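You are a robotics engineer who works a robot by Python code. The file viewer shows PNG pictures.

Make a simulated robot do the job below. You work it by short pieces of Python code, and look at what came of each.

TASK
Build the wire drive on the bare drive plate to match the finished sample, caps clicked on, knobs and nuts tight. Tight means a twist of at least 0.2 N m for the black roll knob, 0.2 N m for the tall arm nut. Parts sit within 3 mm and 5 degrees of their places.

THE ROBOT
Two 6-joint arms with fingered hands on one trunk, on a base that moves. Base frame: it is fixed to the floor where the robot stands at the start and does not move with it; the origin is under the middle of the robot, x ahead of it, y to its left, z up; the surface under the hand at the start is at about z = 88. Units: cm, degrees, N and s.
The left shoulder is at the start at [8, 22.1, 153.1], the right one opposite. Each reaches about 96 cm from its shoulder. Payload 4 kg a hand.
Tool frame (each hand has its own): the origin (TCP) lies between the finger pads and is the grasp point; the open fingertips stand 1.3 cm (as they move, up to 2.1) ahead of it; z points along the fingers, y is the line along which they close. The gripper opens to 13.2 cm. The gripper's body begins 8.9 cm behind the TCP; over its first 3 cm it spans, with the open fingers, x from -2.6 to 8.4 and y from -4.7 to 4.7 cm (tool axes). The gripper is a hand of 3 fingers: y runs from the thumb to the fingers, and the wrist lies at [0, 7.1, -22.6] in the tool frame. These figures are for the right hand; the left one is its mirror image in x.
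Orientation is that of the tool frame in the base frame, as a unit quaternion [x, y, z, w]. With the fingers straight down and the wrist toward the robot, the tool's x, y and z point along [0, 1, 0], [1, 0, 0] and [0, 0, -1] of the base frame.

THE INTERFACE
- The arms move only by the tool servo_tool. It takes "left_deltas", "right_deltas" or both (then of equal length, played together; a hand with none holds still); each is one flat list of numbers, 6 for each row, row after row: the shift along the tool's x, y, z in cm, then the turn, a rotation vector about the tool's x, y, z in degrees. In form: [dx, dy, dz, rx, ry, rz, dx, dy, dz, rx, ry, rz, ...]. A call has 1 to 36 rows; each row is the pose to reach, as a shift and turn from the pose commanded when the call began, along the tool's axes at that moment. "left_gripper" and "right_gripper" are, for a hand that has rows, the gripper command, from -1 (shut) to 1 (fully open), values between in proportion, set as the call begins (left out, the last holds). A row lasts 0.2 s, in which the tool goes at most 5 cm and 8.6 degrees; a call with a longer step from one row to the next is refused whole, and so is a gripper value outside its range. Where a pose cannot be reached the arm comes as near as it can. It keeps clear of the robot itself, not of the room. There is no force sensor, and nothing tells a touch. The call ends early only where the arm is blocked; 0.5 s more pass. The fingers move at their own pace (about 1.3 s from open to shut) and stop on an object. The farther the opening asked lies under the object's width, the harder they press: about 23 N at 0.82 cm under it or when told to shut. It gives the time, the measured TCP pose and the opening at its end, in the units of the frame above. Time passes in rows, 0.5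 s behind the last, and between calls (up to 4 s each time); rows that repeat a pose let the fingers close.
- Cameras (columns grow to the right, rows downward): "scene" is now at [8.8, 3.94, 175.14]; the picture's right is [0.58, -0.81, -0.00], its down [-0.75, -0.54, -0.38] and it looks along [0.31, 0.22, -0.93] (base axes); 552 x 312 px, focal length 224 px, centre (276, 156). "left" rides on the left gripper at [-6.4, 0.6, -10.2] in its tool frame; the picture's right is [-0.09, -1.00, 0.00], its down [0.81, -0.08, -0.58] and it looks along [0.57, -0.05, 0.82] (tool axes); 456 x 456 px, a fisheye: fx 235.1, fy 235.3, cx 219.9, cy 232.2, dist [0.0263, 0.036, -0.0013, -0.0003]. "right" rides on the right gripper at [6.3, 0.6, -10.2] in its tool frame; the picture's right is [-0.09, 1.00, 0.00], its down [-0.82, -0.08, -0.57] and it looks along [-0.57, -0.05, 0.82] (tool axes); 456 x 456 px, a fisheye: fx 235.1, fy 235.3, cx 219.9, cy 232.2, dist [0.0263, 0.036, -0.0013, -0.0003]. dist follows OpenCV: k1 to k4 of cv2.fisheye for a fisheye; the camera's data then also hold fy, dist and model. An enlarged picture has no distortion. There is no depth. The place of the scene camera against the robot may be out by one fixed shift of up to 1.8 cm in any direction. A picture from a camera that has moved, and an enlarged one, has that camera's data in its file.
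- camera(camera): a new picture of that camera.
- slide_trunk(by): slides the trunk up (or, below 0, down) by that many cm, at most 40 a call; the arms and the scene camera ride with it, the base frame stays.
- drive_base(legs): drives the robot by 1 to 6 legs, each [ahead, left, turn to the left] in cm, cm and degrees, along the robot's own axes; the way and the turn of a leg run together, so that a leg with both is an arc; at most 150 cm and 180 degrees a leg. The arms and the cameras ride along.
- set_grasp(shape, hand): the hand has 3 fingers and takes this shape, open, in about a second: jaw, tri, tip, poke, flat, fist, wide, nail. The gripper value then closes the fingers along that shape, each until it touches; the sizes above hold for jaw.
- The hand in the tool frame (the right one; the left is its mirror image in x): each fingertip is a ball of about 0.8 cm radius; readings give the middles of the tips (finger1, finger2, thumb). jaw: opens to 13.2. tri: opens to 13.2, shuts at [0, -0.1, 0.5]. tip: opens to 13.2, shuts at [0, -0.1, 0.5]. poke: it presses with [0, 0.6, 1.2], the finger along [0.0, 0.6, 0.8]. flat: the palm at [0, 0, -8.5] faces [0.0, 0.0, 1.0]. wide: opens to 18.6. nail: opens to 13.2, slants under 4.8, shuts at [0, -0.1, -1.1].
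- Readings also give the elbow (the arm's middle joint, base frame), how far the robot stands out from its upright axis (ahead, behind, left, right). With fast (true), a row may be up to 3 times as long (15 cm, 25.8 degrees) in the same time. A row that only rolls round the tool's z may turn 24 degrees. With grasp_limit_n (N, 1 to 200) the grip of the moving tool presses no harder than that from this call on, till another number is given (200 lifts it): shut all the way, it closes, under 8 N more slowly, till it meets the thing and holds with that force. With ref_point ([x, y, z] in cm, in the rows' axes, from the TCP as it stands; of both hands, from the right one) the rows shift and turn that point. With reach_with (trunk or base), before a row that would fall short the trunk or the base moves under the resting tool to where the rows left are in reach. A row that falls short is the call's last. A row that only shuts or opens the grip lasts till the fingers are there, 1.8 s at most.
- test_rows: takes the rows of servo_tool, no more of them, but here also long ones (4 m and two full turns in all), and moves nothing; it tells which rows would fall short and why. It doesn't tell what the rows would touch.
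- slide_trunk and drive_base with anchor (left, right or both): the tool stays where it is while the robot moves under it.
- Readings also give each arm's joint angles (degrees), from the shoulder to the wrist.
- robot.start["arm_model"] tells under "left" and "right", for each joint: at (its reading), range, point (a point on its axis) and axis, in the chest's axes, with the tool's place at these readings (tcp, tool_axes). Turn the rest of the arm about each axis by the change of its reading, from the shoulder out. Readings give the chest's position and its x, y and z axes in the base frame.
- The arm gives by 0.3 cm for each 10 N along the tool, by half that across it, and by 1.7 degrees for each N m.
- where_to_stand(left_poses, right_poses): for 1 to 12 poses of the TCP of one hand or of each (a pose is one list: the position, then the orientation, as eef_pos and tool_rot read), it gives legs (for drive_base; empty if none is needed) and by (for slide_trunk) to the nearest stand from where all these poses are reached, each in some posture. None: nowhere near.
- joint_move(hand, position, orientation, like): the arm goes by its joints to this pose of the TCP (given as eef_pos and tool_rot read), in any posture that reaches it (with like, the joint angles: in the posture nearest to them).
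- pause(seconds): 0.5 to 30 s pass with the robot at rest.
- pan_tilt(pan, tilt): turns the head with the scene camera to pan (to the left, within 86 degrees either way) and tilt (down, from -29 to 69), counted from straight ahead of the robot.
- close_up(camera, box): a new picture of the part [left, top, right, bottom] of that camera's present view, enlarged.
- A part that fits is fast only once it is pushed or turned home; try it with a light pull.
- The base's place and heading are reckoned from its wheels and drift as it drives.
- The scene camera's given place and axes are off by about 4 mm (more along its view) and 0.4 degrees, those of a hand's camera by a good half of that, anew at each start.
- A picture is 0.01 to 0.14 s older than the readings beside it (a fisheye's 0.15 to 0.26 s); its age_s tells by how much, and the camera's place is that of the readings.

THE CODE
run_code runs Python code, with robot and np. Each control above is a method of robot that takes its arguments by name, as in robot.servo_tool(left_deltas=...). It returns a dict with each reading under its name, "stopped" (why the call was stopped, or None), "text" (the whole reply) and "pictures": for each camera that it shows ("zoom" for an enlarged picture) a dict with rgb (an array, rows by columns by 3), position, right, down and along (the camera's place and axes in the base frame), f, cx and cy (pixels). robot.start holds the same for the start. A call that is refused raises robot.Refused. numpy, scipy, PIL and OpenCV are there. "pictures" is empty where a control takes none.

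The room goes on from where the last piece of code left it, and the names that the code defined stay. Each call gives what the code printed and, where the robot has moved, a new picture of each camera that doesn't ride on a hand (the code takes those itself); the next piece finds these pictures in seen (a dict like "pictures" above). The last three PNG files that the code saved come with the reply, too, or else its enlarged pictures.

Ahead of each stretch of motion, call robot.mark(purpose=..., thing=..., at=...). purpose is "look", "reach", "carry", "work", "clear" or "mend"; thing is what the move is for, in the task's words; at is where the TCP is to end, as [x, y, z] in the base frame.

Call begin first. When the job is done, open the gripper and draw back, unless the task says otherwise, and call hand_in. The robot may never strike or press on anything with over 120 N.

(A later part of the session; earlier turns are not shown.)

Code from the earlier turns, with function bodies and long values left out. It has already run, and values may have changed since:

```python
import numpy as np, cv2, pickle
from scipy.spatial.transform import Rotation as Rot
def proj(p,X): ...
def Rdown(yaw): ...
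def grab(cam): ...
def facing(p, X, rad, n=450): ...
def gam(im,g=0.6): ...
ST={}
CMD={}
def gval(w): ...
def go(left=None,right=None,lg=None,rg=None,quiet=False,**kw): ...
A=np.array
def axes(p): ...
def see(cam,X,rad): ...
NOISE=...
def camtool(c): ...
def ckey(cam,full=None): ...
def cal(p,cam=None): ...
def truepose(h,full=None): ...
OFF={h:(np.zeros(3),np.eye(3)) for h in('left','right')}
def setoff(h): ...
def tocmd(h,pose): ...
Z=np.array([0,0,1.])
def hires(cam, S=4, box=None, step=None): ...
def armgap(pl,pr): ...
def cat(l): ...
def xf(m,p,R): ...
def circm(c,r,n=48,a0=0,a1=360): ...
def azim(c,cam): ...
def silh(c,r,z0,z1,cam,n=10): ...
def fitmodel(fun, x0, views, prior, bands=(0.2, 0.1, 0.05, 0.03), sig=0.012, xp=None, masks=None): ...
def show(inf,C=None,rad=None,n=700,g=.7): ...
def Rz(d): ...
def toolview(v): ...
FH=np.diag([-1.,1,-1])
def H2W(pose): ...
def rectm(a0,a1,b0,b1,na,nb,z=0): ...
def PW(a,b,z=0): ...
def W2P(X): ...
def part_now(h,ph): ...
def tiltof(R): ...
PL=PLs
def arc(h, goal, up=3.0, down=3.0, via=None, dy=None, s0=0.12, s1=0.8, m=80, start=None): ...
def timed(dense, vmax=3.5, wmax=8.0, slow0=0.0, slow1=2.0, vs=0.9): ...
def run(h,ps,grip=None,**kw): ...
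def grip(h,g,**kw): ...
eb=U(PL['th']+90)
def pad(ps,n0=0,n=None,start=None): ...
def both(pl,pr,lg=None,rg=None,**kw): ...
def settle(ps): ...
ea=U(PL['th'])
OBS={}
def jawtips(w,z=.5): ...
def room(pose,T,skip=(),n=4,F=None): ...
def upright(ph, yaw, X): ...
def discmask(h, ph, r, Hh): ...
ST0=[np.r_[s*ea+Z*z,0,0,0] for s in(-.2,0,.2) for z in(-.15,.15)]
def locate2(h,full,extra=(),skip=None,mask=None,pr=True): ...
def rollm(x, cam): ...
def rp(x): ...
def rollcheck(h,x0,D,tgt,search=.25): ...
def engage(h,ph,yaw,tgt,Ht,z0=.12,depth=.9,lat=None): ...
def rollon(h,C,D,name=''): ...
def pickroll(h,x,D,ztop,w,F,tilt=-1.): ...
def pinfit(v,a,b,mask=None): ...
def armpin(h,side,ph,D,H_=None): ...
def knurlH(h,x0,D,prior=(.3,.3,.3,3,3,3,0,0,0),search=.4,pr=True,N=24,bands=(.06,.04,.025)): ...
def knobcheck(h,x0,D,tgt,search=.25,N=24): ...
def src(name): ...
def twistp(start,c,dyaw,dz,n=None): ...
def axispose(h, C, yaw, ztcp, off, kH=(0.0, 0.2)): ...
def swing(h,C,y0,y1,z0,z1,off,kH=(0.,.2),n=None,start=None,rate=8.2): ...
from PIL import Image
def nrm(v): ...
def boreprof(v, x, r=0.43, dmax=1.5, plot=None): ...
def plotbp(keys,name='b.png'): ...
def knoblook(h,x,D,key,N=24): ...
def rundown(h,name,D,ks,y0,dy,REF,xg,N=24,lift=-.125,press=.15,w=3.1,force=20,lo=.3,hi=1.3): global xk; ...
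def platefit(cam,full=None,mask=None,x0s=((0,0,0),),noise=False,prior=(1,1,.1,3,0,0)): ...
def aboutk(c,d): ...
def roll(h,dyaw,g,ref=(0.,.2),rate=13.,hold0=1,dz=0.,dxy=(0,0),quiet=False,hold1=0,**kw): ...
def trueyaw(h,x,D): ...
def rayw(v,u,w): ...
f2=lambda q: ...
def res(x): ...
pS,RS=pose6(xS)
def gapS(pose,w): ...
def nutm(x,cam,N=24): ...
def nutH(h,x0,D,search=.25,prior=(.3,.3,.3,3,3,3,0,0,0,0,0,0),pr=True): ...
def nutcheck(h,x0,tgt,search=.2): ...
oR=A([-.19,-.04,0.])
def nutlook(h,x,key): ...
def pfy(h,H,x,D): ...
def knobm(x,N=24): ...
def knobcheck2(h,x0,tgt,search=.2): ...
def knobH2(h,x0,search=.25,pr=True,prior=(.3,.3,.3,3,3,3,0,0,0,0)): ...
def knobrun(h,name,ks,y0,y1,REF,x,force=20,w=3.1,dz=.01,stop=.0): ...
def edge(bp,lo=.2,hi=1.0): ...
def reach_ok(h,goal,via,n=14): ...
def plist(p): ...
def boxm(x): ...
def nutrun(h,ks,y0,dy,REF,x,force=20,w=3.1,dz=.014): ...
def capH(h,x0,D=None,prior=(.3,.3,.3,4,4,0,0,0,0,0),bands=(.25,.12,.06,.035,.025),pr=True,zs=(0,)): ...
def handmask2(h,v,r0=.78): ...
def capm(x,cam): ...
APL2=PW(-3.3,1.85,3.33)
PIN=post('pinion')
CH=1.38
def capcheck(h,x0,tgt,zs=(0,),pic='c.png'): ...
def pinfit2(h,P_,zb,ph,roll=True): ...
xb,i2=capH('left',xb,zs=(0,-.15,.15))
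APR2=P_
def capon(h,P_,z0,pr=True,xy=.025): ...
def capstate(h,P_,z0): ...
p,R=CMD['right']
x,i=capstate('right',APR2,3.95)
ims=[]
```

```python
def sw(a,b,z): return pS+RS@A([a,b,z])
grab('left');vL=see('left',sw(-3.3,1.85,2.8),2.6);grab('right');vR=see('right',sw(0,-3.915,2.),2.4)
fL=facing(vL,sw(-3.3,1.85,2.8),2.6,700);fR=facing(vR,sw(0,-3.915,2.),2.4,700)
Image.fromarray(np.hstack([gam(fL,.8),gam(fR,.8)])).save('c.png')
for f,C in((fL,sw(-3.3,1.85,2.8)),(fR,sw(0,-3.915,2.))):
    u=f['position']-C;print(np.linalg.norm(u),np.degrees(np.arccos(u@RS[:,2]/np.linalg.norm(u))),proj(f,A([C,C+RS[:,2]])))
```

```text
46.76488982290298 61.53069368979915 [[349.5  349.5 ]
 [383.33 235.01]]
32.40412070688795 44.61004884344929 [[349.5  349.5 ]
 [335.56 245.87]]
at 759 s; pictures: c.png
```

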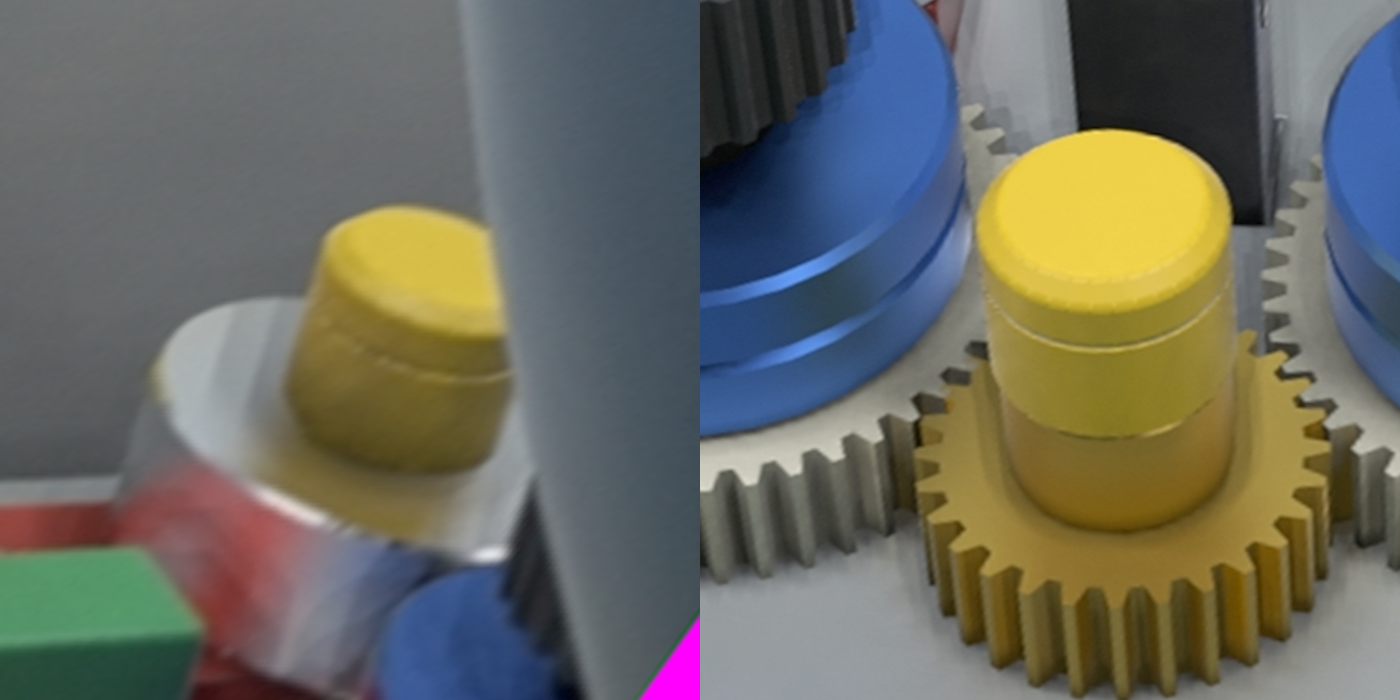

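```python
def fun(x,k):
    c=RS.T@(vL['position']-x[:3]);az=azim(np.zeros(3),c);t=x[3]
    return xf(cat([circm((0,0,-.03),1.77,60,az+175,az+375),circm((0,0,t-.15),.85,30,az+160,az+270),circm((0,0,t-.57),.85,20,az-60,az+30),circm((0,0,t-1.36),.85,24,az-70,az+30)]),x[:3],RS)
C=sw(-3.3,1.85,2.39);res_=[]
for dx in(-.2,0,.2):
  for t0 in(1.35,1.5,1.65):
    x0=np.r_[C+fL['right']*(.22+dx)+fL['down']*.22,t0]
    x,sd,inf=fitmodel(fun,x0,[vL],(.3,.3,.3,.3),bands=(.25,.15,.08,.05),masks=[lambda X:proj(fL,X)[:,0]<470]);i=inf[0];res_.append(((i['w']*(np.abs(i['e'])<.025)).sum(),x,sd,i))
res_.sort(key=lambda r:-r[0]);print([(round(r[0]),round(r[1][3],2)) for r in res_],res_[0][2])
Image.fromarray(show(res_[0][3],g=.8,rad=2.6)).save('c.png')
```

```text
[(10, np.float64(1.37)), (10, np.float64(1.38)), (10, np.float64(1.38)), (10, np.float64(1.39)), (10, np.float64(1.39)), (10, np.float64(1.39)), (10, np.float64(1.39)), (10, np.float64(1.38)), (10, np.float64(1.38))] [0.29 0.06 0.03 0.04]
at 759 s; pictures: c.png
```

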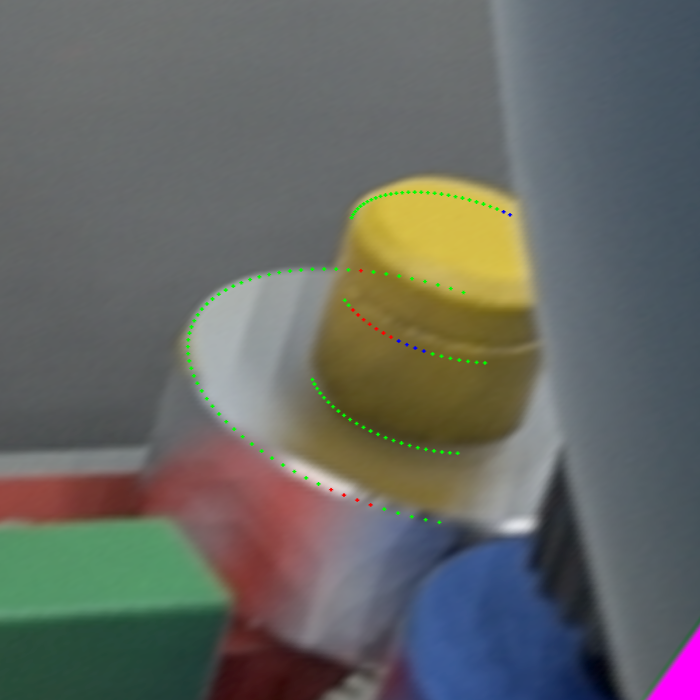

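```python
p,R=CMD['right']
run('right',[(p+Z*d,R) for d in(.25,.5,.62,.62)])
x,i=capstate('right',APR2,4.0)
Image.fromarray(show(i,g=.9,rad=1.9)).save('c.png')
```

```text
right t 760.1 pos [38.76  2.19 93.69] yaw 114.3 err [-0.19  0.04 -0.01] rot err [0.08 0.14 0.26] w 0.96 q [-41, 10, 0, 77, -36, -96, -73] chest z 158.51
   rows 4 tips [[1.18, 1.14, 0.57], [-1.23, 0.98, 0.56], [0.0, -1.15, 0.38]]
right true-cmd [-0.19  0.02 -0.1 ] [-0.12  0.21  0.23]
cap top [-0.   -0.    4.03] sd [0.02 0.01 0.03] inl 0.82 in H [0.05 0.27 0.01] TCP z 4.00
at 760 s; pictures: scene, c.png
```

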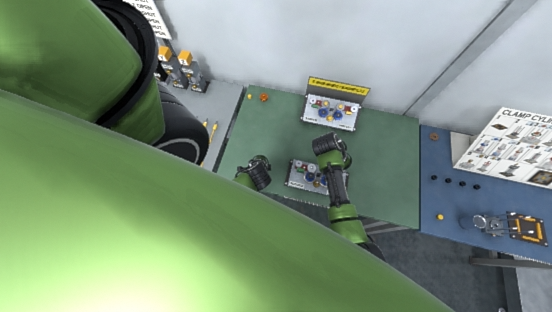

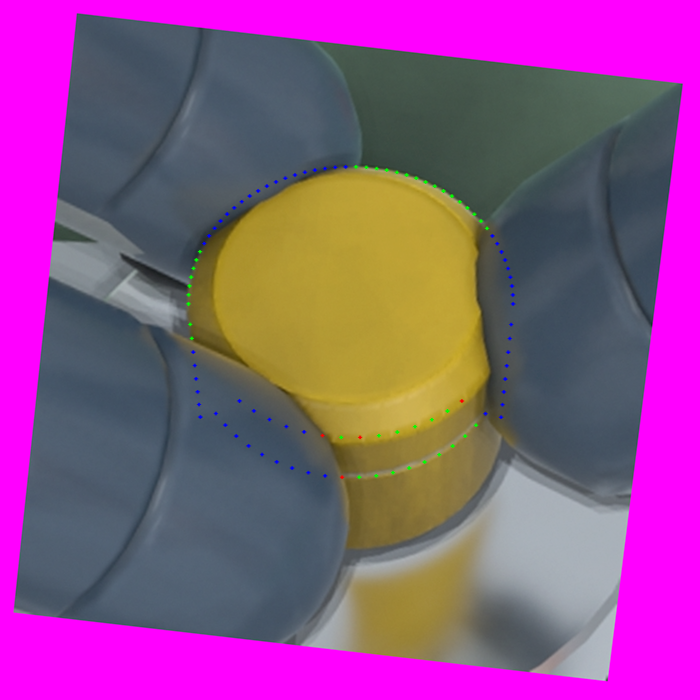

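```python
p,R=CMD['right']
run('right',[(p+Z*d,R) for d in(.13,.25,.25)])
x,i=capstate('right',APR2,4.12)
Image.fromarray(show(i,g=.9,rad=1.9)).save('c.png')
```

```text
right t 761.0 pos [38.76  2.14 94.06] yaw 114.5 err [-0.19 -0.01  0.11] rot err [0.08 0.14 0.48] w 0.96 q [-41, 10, 0, 78, -36, -96, -74] chest z 158.52
   rows 3 tips [[1.18, 1.14, 0.57], [-1.23, 0.98, 0.56], [0.0, -1.15, 0.38]]
right true-cmd [-0.19  0.02 -0.12] [-0.11  0.15  0.24]
cap top [-0.    0.    4.26] sd [0.02 0.01 0.03] inl 0.89 in H [0.05 0.27 0.01] TCP z 4.23
at 761 s; pictures: scene, c.png
```

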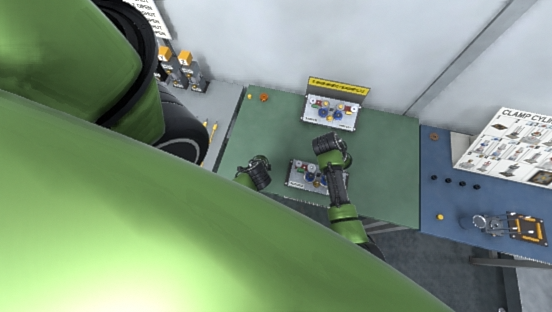

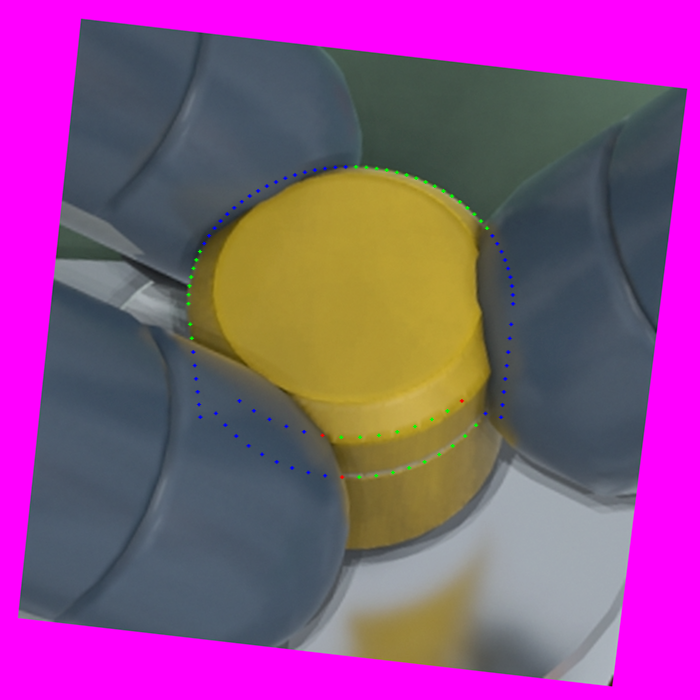

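```python
p,R=CMD['right']
robot.mark(purpose="mend",thing="yellow cap",at=list(map(float,p)))
run('right',[(p+Z*d,R) for d in(.3,.6,.6,.3,0,-.25,-.36,-.36)])
x,i=capstate('right',APR2,4.07)
```

```text
right t 762.6 pos [38.81  2.08 93.64] yaw 114.3 err [-0.14 -0.07  0.05] rot err [-0.03  0.12  0.26] w 0.78 q [-41, 10, 0, 77, -36, -96, -73] chest z 158.52
   rows 8 tips [[1.17, 0.99, 0.38], [-1.23, 0.98, 0.56], [-0.03, -1.18, 0.43]]
right true-cmd [-0.23  0.06  0.04] [-0.13  0.13  0.22]
cap top [-0.01 -0.01  4.  ] sd [0.02 0.01 0.03] inl 1.00 in H [ 0.06  0.23 -0.04] TCP z 4.03
at 763 s; pictures: scene, 3360_zoom.png, 3361_zoom.png, 3362_zoom.png
```

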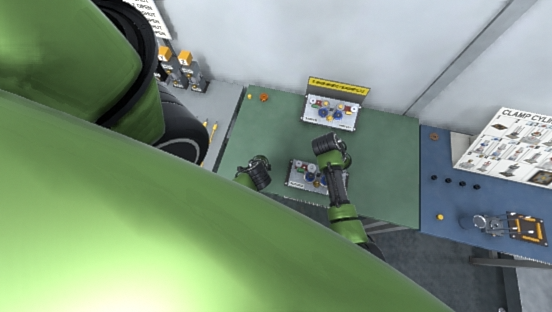

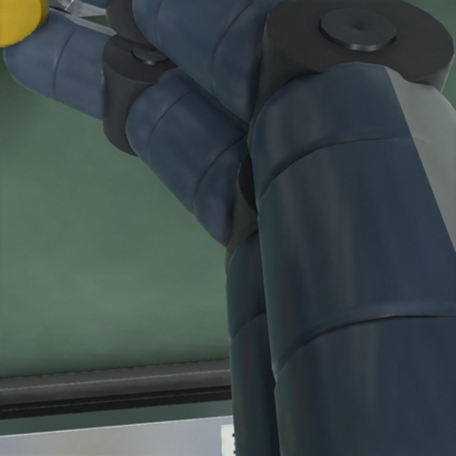

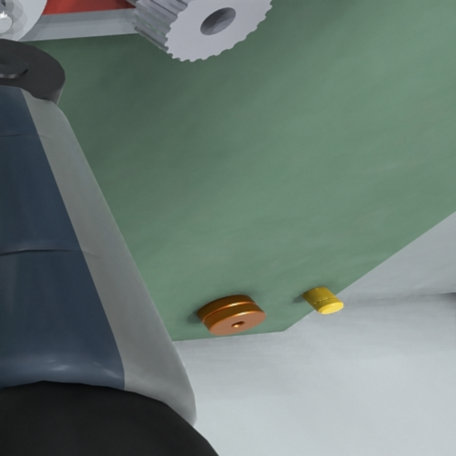

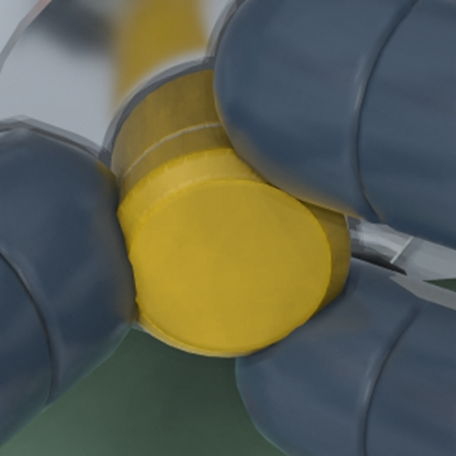

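```python
p,R=CMD['right']
run('right',[(p,R),(p+Z*.2,R),(p+Z*.38,R),(p+Z*.38,R)],gval(1.7))
x,i=capstate('right',APR2,4.0)
Image.fromarray(show(i,g=.9,rad=1.9)).save('c.png')
```

```text
right t 764.3 pos [38.79  2.18 93.91] yaw 114.4 err [-0.16  0.03 -0.06] rot err [0.11 0.03 0.37] w 1.62 q [-41, 10, 0, 78, -36, -96, -74] chest z 158.52
   rows 4 tips [[1.15, 1.62, 0.48], [-1.21, 1.59, 0.39], [-0.04, -1.67, 0.4]]
right true-cmd [-0.14  0.24  0.21] [-0.12  0.04  0.27]
cap top [-0.03 -0.    4.3 ] sd [0.02 0.01 0.03] inl 0.62 in H [-0.1   0.1  -0.28] TCP z 4.58
at 764 s; pictures: scene, c.png
```

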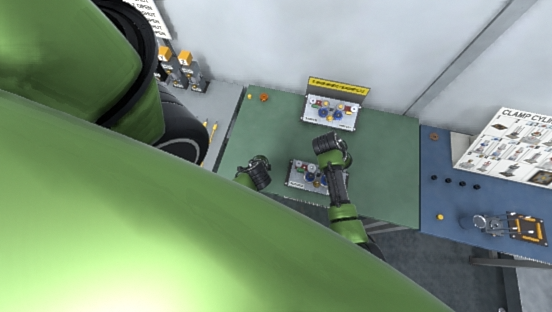

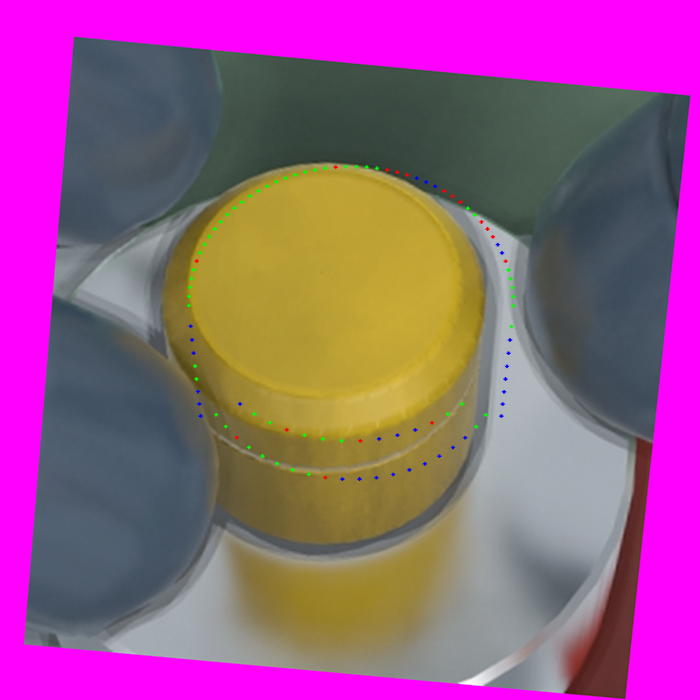

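```python
ST00=list(ST0);GOOD={'right':(A([-.2,.04,0.]),Rot.from_rotvec(np.radians([-.1,.14,.23])).as_matrix())}
def locate3(h,full,mask=None,pr=False):
    global ST0
    ST0=list(ST00)
    if h in GOOD:
        NOISE.pop(ckey(h,full),None);v=cal(full);pm,Mm=camtool(h);R=GOOD[h][1]@CMD[h][1]
        for dz in(0,-.15,.15,.35,.6):
            p=CMD[h][0]+GOOD[h][0]+Z*dz
            ST0.append(np.r_[p+R@pm-v['position'],np.degrees(Rot.from_matrix(R@Mm@axes(v).T).as_rotvec())])
    i=locate2(h,full,mask=mask,pr=pr);ST0=list(ST00);return i
def capstate(h,P_,z0):
    Hh=hires(h);NOISE.pop(ckey(h,Hh),None);p,R=H2W(truepose(h));ph=(R.T@(A([P_[0],P_[1],89.6+z0])-p),np.eye(3))
    il=locate3(h,Hh,mask=discmask(h,ph,1.05,CH),pr=True);setoff(h);x,i=capon(h,P_,z0)
    Image.fromarray(np.hstack([show(il,g=.8),show(i,g=.9,rad=1.9)])).save('c.png');return x,i
x,i=capstate('right',APR2,4.0)
```

```text
right cam err [-0.13  0.11  0.29 -0.09 -0.03 -0.11] sd [0.03 0.04 0.02] n 178 139 inl 0.97 scores [131, 131, 131, 131, 131, 131, 131, 119, 116, 111, 107]
right true-cmd [-0.14  0.24  0.21] [-0.13  0.04  0.27]
cap top [-0.03 -0.01  4.36] sd [0.02 0.01 0.04] inl 0.48 in H [-0.1   0.1  -0.23] TCP z 4.58
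at 764 s; pictures: c.png
```

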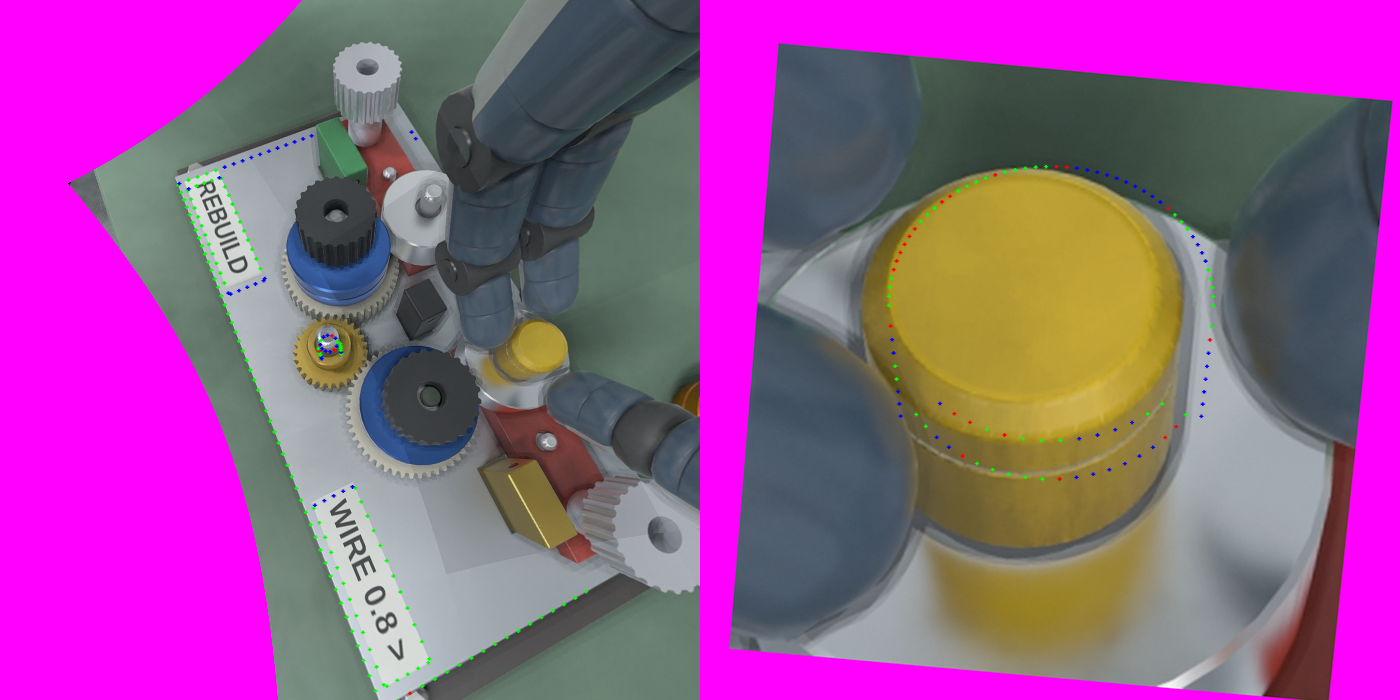

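```python
exec(src('locate2').replace("res.append(((i['w']*(np.abs(i['e'])<.02)).sum(),x,sd,i))","res.append(((i['w']*(np.abs(i['e'])<.02)).sum()-.7*(i['w']==0).sum(),x,sd,i))"))
x,i=capstate('right',APR2,4.0)
Hh=hires('right');v=cal(Hh);R=Rz(PL['th']);o=PW(0,0,0)
def lab(x,k): return xf(cat([rectm(-x[1],-x[0],x[2],x[3],12,5),rectm(x[0],x[1],x[2],x[3],12,5)]),o,R)
xl,sd,inf=fitmodel(lab,[PL['lab%d'%k] for k in range(4)],[v],[.1]*4,bands=(.1,.06,.04));print(xl.round(3),sd.round(3))
```

```text
right cam err [-0.07 -0.07 -0.01 -0.09  0.12 -0.14] sd [0.03 0.02 0.01] n 178 174 inl 0.79 scores [129, 129, 129, 129, 129, 104, 102, 86, 82, 79, 79]
right true-cmd [-0.11  0.06 -0.1 ] [-0.13  0.19  0.24]
cap top [0.   0.01 3.94] sd [0.02 0.01 0.03] inl 0.95 in H [-0.04  0.24 -0.34] TCP z 4.27
[ 4.81 11.03 -6.87 -5.17] [0.01 0.01 0.01 0.01]
at 764 s; pictures: c.png
```

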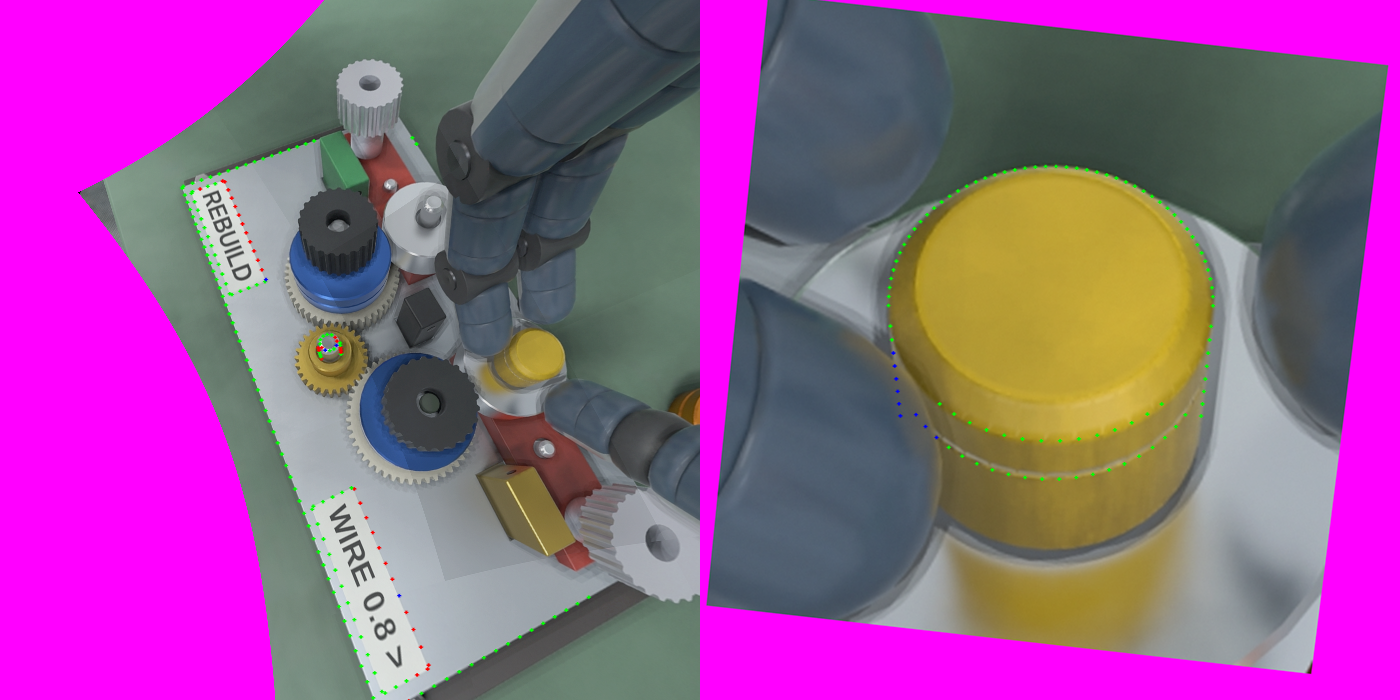

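```python
PL['lab1']=11.02;PL['lab3']=-5.165
p,R=CMD['right'];p0R=p.copy()
robot.mark(purpose="work",thing="yellow cap",at=list(map(float,p-Z*.3)))
run('right',[(p,R),(p,R)]+[(p-Z*d,R) for d in(.25,.5,.7,.85,.85)],-1,grasp_limit_n=20)
x,i=capstate('right',APR2,3.88)
```

```text
right t 766.1 pos [38.73  2.29 93.67] yaw 114.3 err [-0.22  0.14  0.55] rot err [ 0.16 -0.19  0.25] w 1.01 q [-41, 10, 0, 77, -36, -96, -73] chest z 158.5
   rows 7 tips [[1.23, 1.26, 0.35], [-1.18, 1.03, 0.45], [0.0, -1.0, 0.16]]
right cam err [ 0.05  0.06 -0.02 -0.17  0.07  0.02] sd [0.03 0.02 0.01] n 177 172 inl 0.88 scores [142, 142, 142, 142, 142, 105, 92, 92, 92, 84, 55]
right true-cmd [-0.13  0.03  0.45] [ 0.01 -0.06  0.16]
cap top [-0.04  0.01  3.86] sd [0.02 0.01 0.03] inl 0.72 in H [-0.01  0.32 -0.13] TCP z 3.97
at 770 s; pictures: scene, c.png
```

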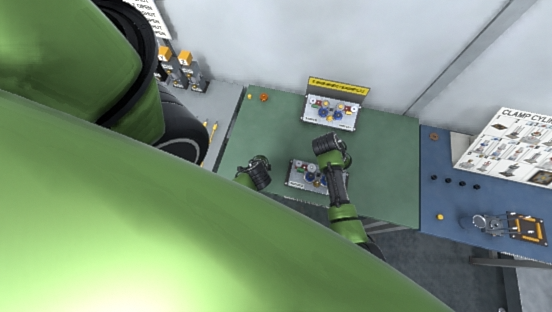

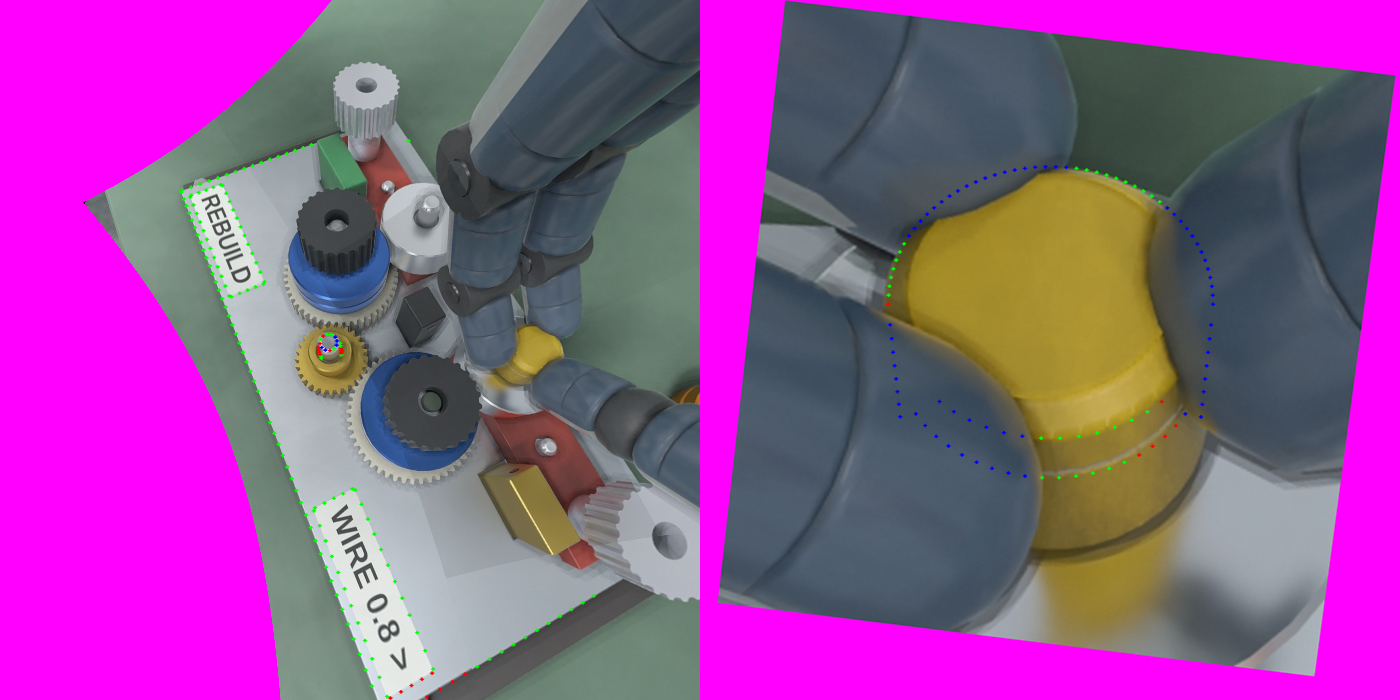

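```python
p,R=CMD['right']
run('right',[(p+Z*d,R) for d in(.3,.6,.8,.9,.9)],-1,grasp_limit_n=12)
x,i=capstate('right',APR2,3.92)
```

```text
right t 771.1 pos [38.74  2.   94.12] yaw 114.3 err [-0.21 -0.15  0.1 ] rot err [-0.    0.01  0.25] w 0.7 q [-41, 10, 0, 78, -36, -97, -74] chest z 158.47
   rows 5 tips [[1.16, 1.1, 0.34], [-1.24, 0.86, 0.41], [0.01, -1.02, 0.26]]
right cam err [ 0.02 -0.05 -0.14 -0.03  0.12  0.01] sd [0.02 0.02 0.01] n 179 177 inl 0.95 scores [162, 162, 162, 162, 162, 162, 162, 162, 162, 80, 79]
right true-cmd [-0.12 -0.01  0.04] [-0.12  0.12  0.21]
cap top [-0.02 -0.    3.97] sd [0.02 0.01 0.04] inl 0.88 in H [-0.02  0.31 -0.5 ] TCP z 4.46
at 771 s; pictures: scene, c.png
```

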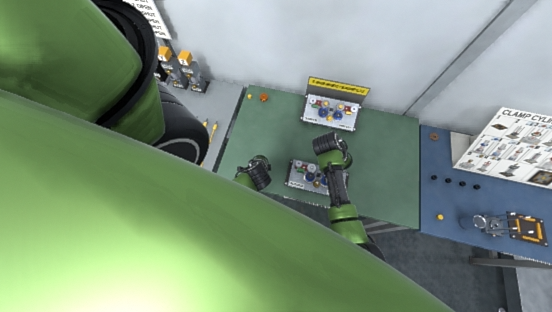

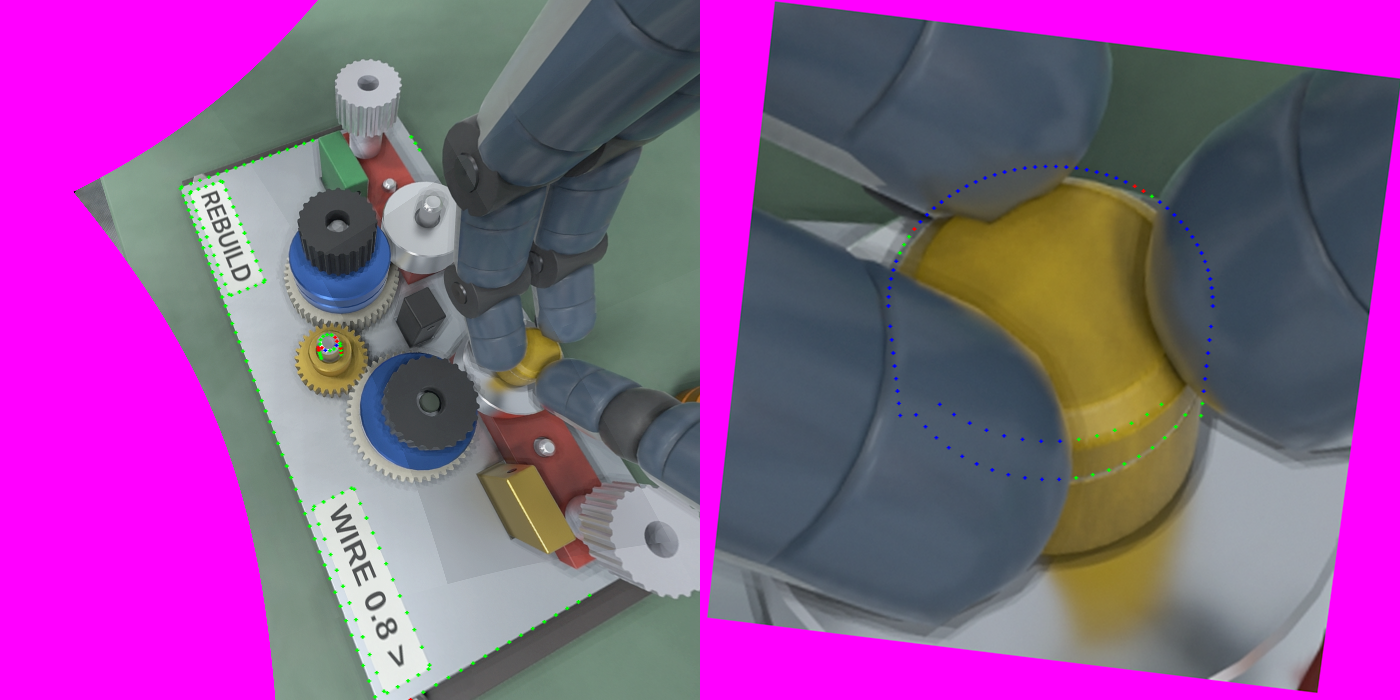

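```python
p,R=CMD['right'];p1=A([p[0],p[1],89.6+3.9])
run('right',[(p,R),(p,R),((p+p1)/2,R),(p1,R),(p1,R)],gval(1.7))
x,i=capstate('right',APR2,3.86)
```

```text
right t 773.0 pos [38.76  2.11 93.56] yaw 114.4 err [-0.19 -0.04  0.06] rot err [-0.03  0.12  0.37] w 1.73 q [-41, 10, 0, 77, -36, -96, -73] chest z 158.47
   rows 5 tips [[1.2, 1.73, 0.52], [-1.22, 1.66, 0.44], [-0.04, -1.84, 0.41]]
right cam err [ 0.06 -0.04  0.02 -0.15  0.09  0.09] sd [0.03 0.02 0.01] n 176 171 inl 0.94 scores [152, 152, 152, 152, 152, 152, 152, 152, 104, 87, 70]
right true-cmd [-0.21 -0.02  0.15] [-0.11  0.15  0.23]
cap top [-0.01  0.02  3.85] sd [0.02 0.01 0.03] inl 0.99 in H [ 0.1   0.3  -0.22] TCP z 4.05
at 773 s; pictures: scene, c.png
```

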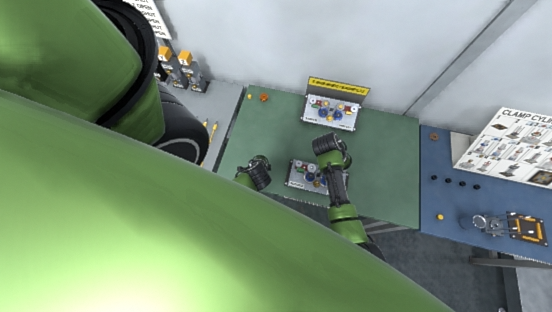

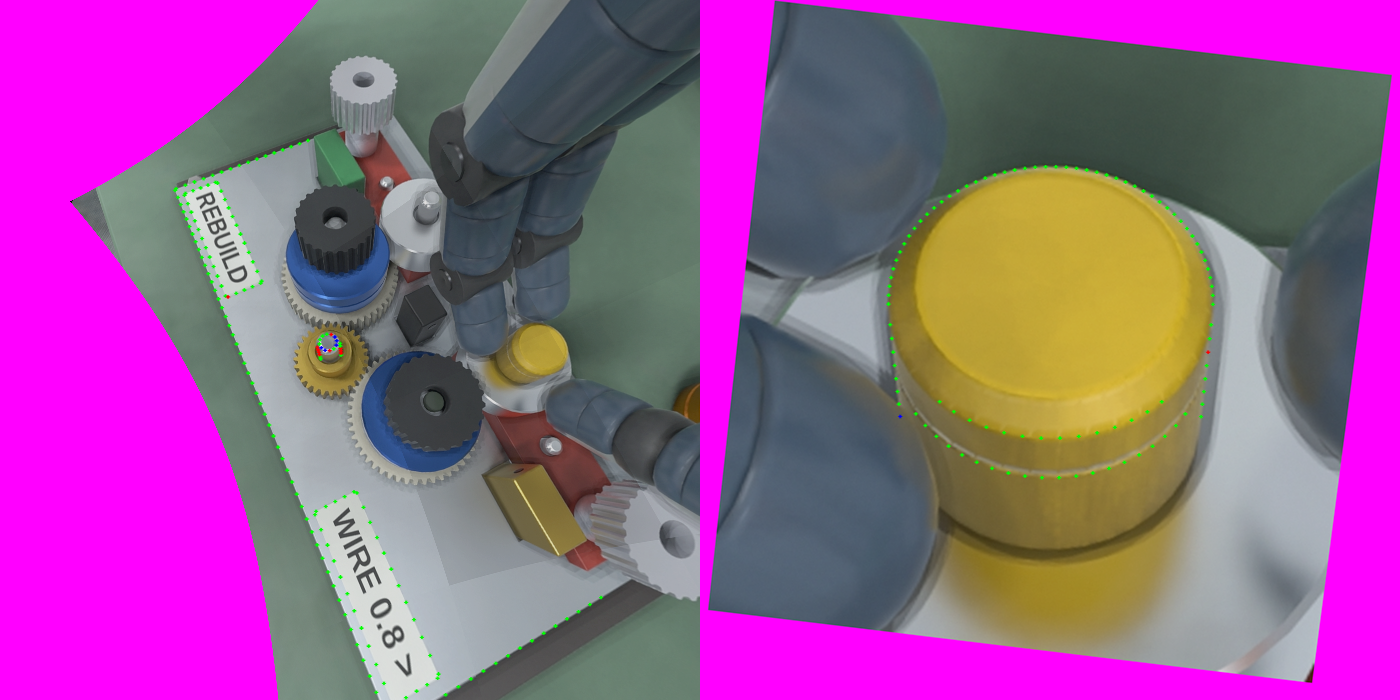

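```python
p,R=CMD['right'];p1=p-Z*.17+(R@FH)@A([.05,.04,0])
run('right',[(p1,R),(p1,R)])
grip('right',-1,grasp_limit_n=8)
x,i=capstate('right',APR2,3.86)
run('right',[(p1+Z*d,R) for d in(.25,.5,.5)])
x,i=capstate('right',APR2,3.92)
```

```text
right t 773.6 pos [38.75  2.13 93.43] yaw 114.3 err [-0.23 -0.07  0.1 ] rot err [0.11 0.03 0.25] w 1.74 q [-41, 10, 0, 77, -36, -96, -73] chest z 158.47
   rows 2 tips [[1.2, 1.73, 0.52], [-1.22, 1.66, 0.44], [-0.04, -1.84, 0.41]]
right t 774.7 pos [38.74  2.1  93.42] yaw 114.4 err [-0.24 -0.1   0.09] rot err [-0.14  0.09  0.37] w 0.96 q [-41, 10, 0, 77, -36, -96, -73] chest z 158.47
   tips [[1.21, 1.2, 0.49], [-1.17, 1.22, 0.53], [-0.01, -1.39, 0.39]]
right cam err [-0.03 -0.02 -0.08 -0.01  0.15 -0.07] sd [0.02 0.02 0.01] n 177 175 inl 0.93 scores [156, 156, 156, 156, 156, 156, 156, 156, 100, 80, 79]
right true-cmd [-0.17  0.02  0.05] [-0.17  0.2   0.25]
cap top [-0.02  0.01  3.86] sd [0.02 0.01 0.03] inl 0.98 in H [-0.    0.26  0.06] TCP z 3.79
right t 775.5 pos [38.74  2.19 93.56] yaw 114.4 err [-0.24 -0.01 -0.27] rot err [-0.17  0.2   0.37] w 0.95 q [-41, 10, 0, 77, -36, -96, -73] chest z 158.45
   rows 3 tips [[1.21, 1.2, 0.49], [-1.2, 1.08, 0.5], [0.04, -1.19, 0.35]]
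right cam err [ 0.1  -0.1  -0.   -0.1   0.08  0.04] sd [0.02 0.02 0.01] n 176 174 inl 0.94 scores [157, 157, 157, 157, 157, 84, 84, 83, 83, 71, 60]
right true-cmd [-0.19 -0.01 -0.32] [-0.27  0.25  0.27]
cap top [-0.01  0.01  3.87] sd [0.02 0.01 0.03] inl 0.91 in H [ 0.02  0.27 -0.06] TCP z 3.91
at 776 s; pictures: scene, c.png
```

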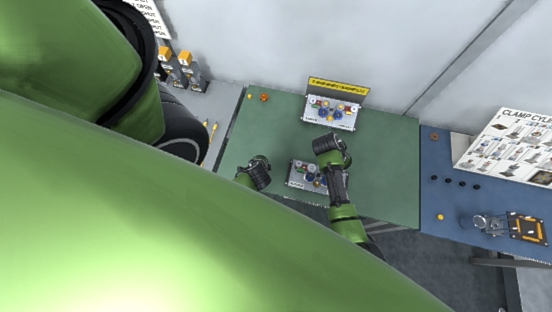

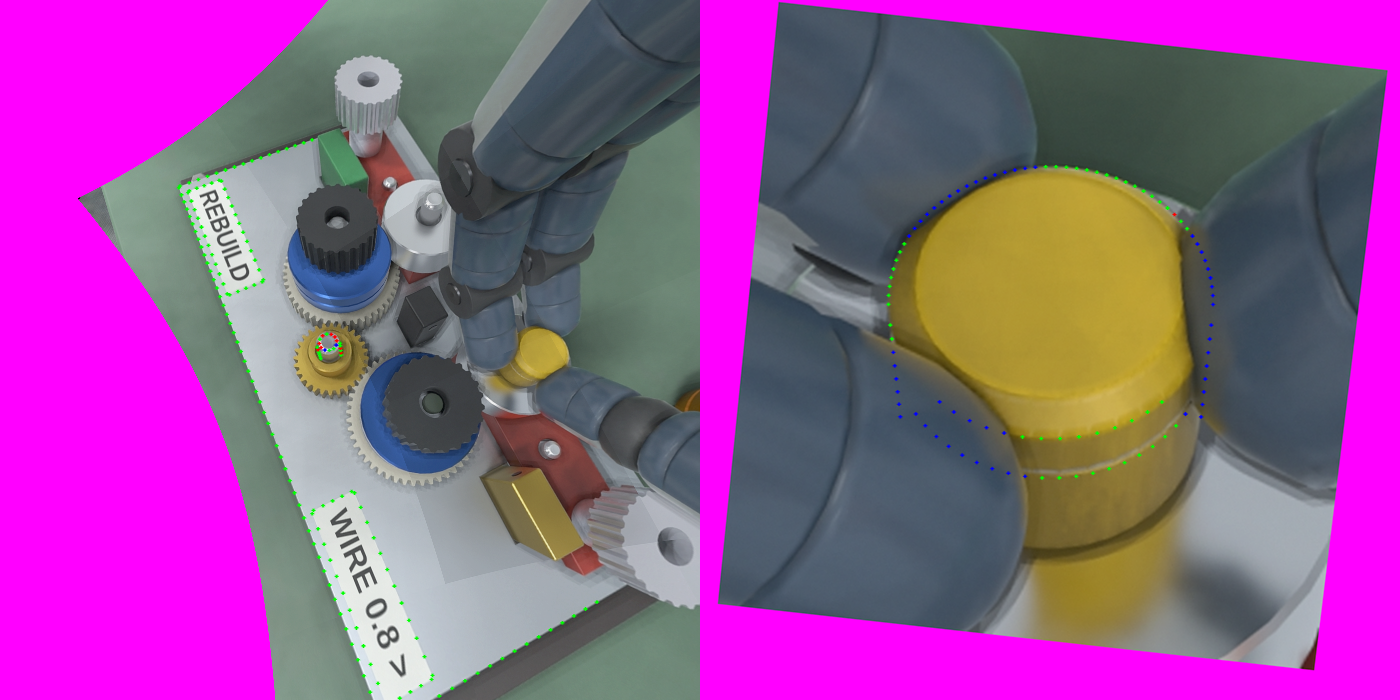

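```python
OBS['capR']=('c',3.29,1.81,.85,2.4,3.88)
robot.mark(purpose="clear",thing="yellow cap",at=[34.,-21.,100.])
go(right=[(CMD['right'][0]-Z*.15,CMD['right'][1])],rg=gval(2.0))
gr=(A([34,-21,100.]),Rdown(150))
pr_=timed(arc('right',gr,up=3.,down=0,via=[[38,-6,98.]]),vmax=3.2,slow0=1.,slow1=0)
phB=rp(xb);OFF['left']=(A([.03,-.15,.22]),np.eye(3))
gl=tocmd('left',upright(phB,202,PIN+Z*(CH+.6)))
pl_=settle(timed(arc('left',gl,up=4.5,down=2.,via=[[25,15,96.5]]),vmax=3.2,slow0=1.,slow1=1.))
pl_=pad(pl_,n0=2,start=CMD['left'])
n=max(len(pl_),len(pr_));print([float(armgap(a,b)[0]) for a,b in zip(pad(pl_,n=n),pad(pr_,n=n))])
print([room((p+oR,R),jawtips(2.),n=1) for p,R in pr_[:6]],[room((p+OFF['left'][0],R),ST['left_fingertips'],n=1) for p,R in pl_[-9:]])
robot.mark(purpose="carry",thing="yellow cap",at=list(map(float,gl[0]-Z*1.4)))
both(pl_,pr_)
GOOD['left']=(A([.03,-.15,.22]),np.eye(3))
def capcheck(h,x0,tgt,zs=(0,),pic='c.png'):
    Hh=hires(h);x,ib=capH(h,x0,zs=zs,bands=(.15,.08,.04,.025));ph=rp(x)
    il=locate3(h,Hh,mask=discmask(h,ph,.95,CH),pr=True);setoff(h)
    p,R=part_now(h,ph);print('bottom',W2P(p-R[:,2]*CH)-W2P(tgt),'top',W2P(p)-W2P(tgt)*[1,1,0],'tilt',tiltof(R))
    Image.fromarray(np.hstack([show(il,g=.8),show(ib,g=.9,rad=2.2)])).save(pic);return x,ph
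grab('left');xb,phB=capcheck('left',xb,PIN,zs=(0,-.15,.15))
```

```text
right t 776.3 pos [38.85  2.24 93.8 ] yaw 114.3 err [-0.13  0.04  0.12] rot err [0.11 0.03 0.25] w 1.87 q [-41, 10, 0, 78, -36, -96, -73] chest z 158.48
[13.9, 14.3, 14.9, 16.0, 16.7, 16.3, 15.5, 14.8, 14.2, 13.6, 12.6, 11.5, 10.1, 9.8, 9.9, 10.0, 10.0]
[[(0.46, 'capR')], [(1.17, 'knobR')], [(1.26, 'knobR')], [(1.74, 'knobR')], [(3.09, 'nutR')], [(4.08, 'nutR')]] [[(5.02, 'nutL')], [(3.76, 'knobL')], [(1.4, 'knobL')], [(1.0, 'knobL')], [(1.52, 'knobL')], [(1.42, 'knobR')], [(1.21, 'knobR')], [(1.12, 'pinion')], [(1.12, 'pinion')]]
rows 17 gap 9.9 margins 29 16
left t 780.0 pos [32.37  3.35 94.55] yaw 202.0 err [ 0.09 -0.22  0.23] rot err [-0.25 -0.15  0.02] w 1.08 q [-41, -10, 0, 100, -34, -73, -111] chest z 158.37
right t 780.0 pos [ 33.85 -21.09  99.81] yaw 149.7 err [-0.15 -0.09 -0.19] rot err [-0.08 -0.31 -0.25] w 2.05 q [-10, -20, 0, 117, -27, -67, -136] chest z 158.37
cap in H [-0.03  0.18 -0.09 -1.65 -2.67  0.85  0.15  0.7   1.35  0.57] sd [0.03 0.01 0.05 1.03 0.92] inl 0.94 n 66
left cam err [-0.07 -0.12  0.15  0.14 -0.09 -0.04] sd [0.03 0.02 0.02] n 122 122 inl 0.95 scores [115, 115, 115, 115, 115, 115, 89, 88, 88, 88, -17]
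left true-cmd [ 0.18 -0.16  0.35] [-0.25 -0.24  0.  ]
bottom [0.07 0.09 0.75] top [0.1  0.1  4.99] tilt [0.84 0.76]
at 780 s; pictures: scene, c.png
```

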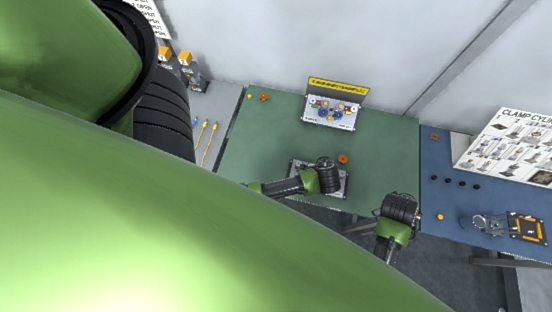

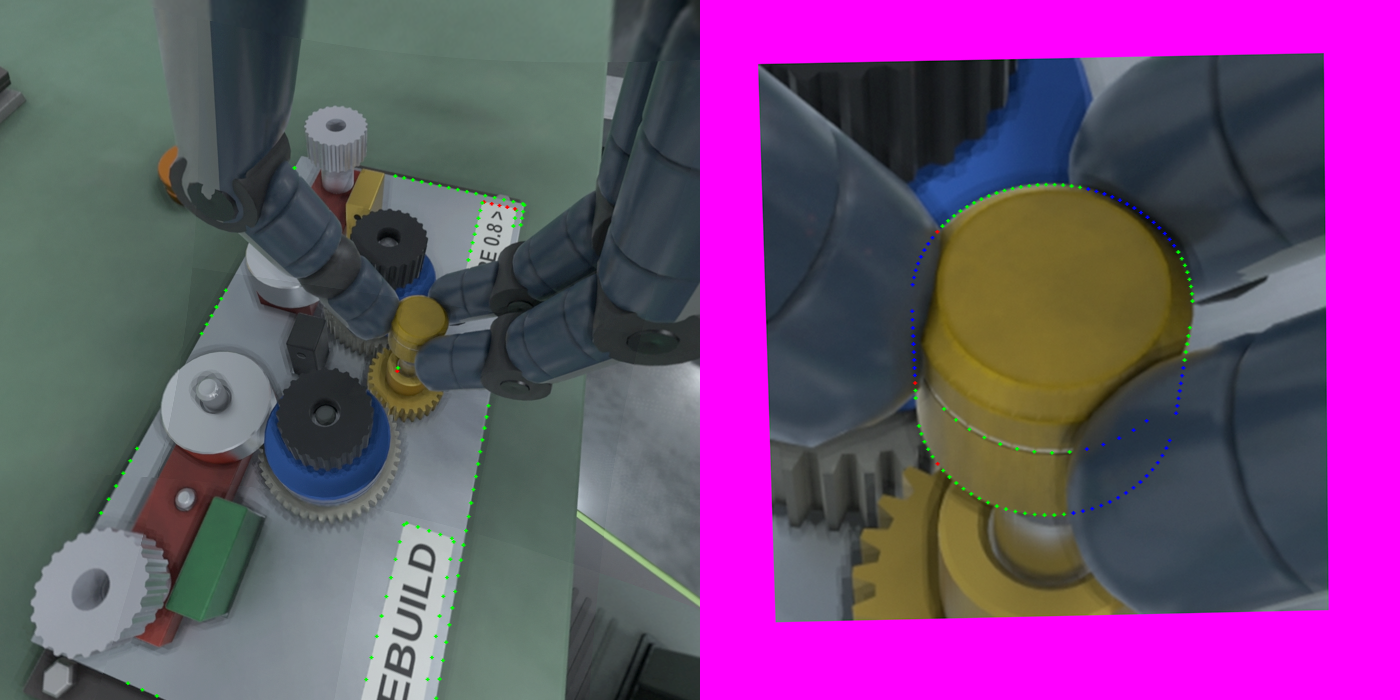

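```python
APL2,ip=pinfit2('left',APL2,2.39,None)
Image.fromarray(show(ip,g=.9)).save('b.png')
p,R=CMD['left'];p1=p-ea*.075-eb*.09
run('left',[(p1-Z*.25,R),(p1-Z*.48,R),(p1-Z*.48,R)])
grab('left');xb,phB=capcheck('left',xb,PIN,zs=(0,-.1,.1))
```

```text
pin [-3.36  1.85] [0.01 0.01] inl 0.74 114
left t 780.7 pos [32.24  3.5  94.07] yaw 202.0 err [ 0.08 -0.1   0.23] rot err [-0.25 -0.15  0.02] w 1.08 q [-41, -10, 0, 100, -34, -72, -111] chest z 158.37
   rows 3 tips [[-1.25, 1.12, 0.39], [1.17, 1.01, 0.53], [0.01, -1.25, 0.36]]
cap in H [-0.02  0.18 -0.08 -1.54 -2.75  0.85  0.15  0.7   1.35  0.57] sd [0.03 0.01 0.05 1.04 0.94] inl 0.94 n 66
left cam err [-0.16  0.08  0.28  0.12 -0.1   0.01] sd [0.03 0.02 0.02] n 119 118 inl 0.96 scores [111, 111, 111, 111, 111, 111, 111, 92, 89, 9, 0]
left true-cmd [ 0.11 -0.12  0.41] [-0.25 -0.22  0.02]
bottom [-0.07 -0.05  0.34] top [-0.04 -0.04  4.58] tilt [0.87 0.92]
at 781 s; pictures: scene, b.png, c.png
```

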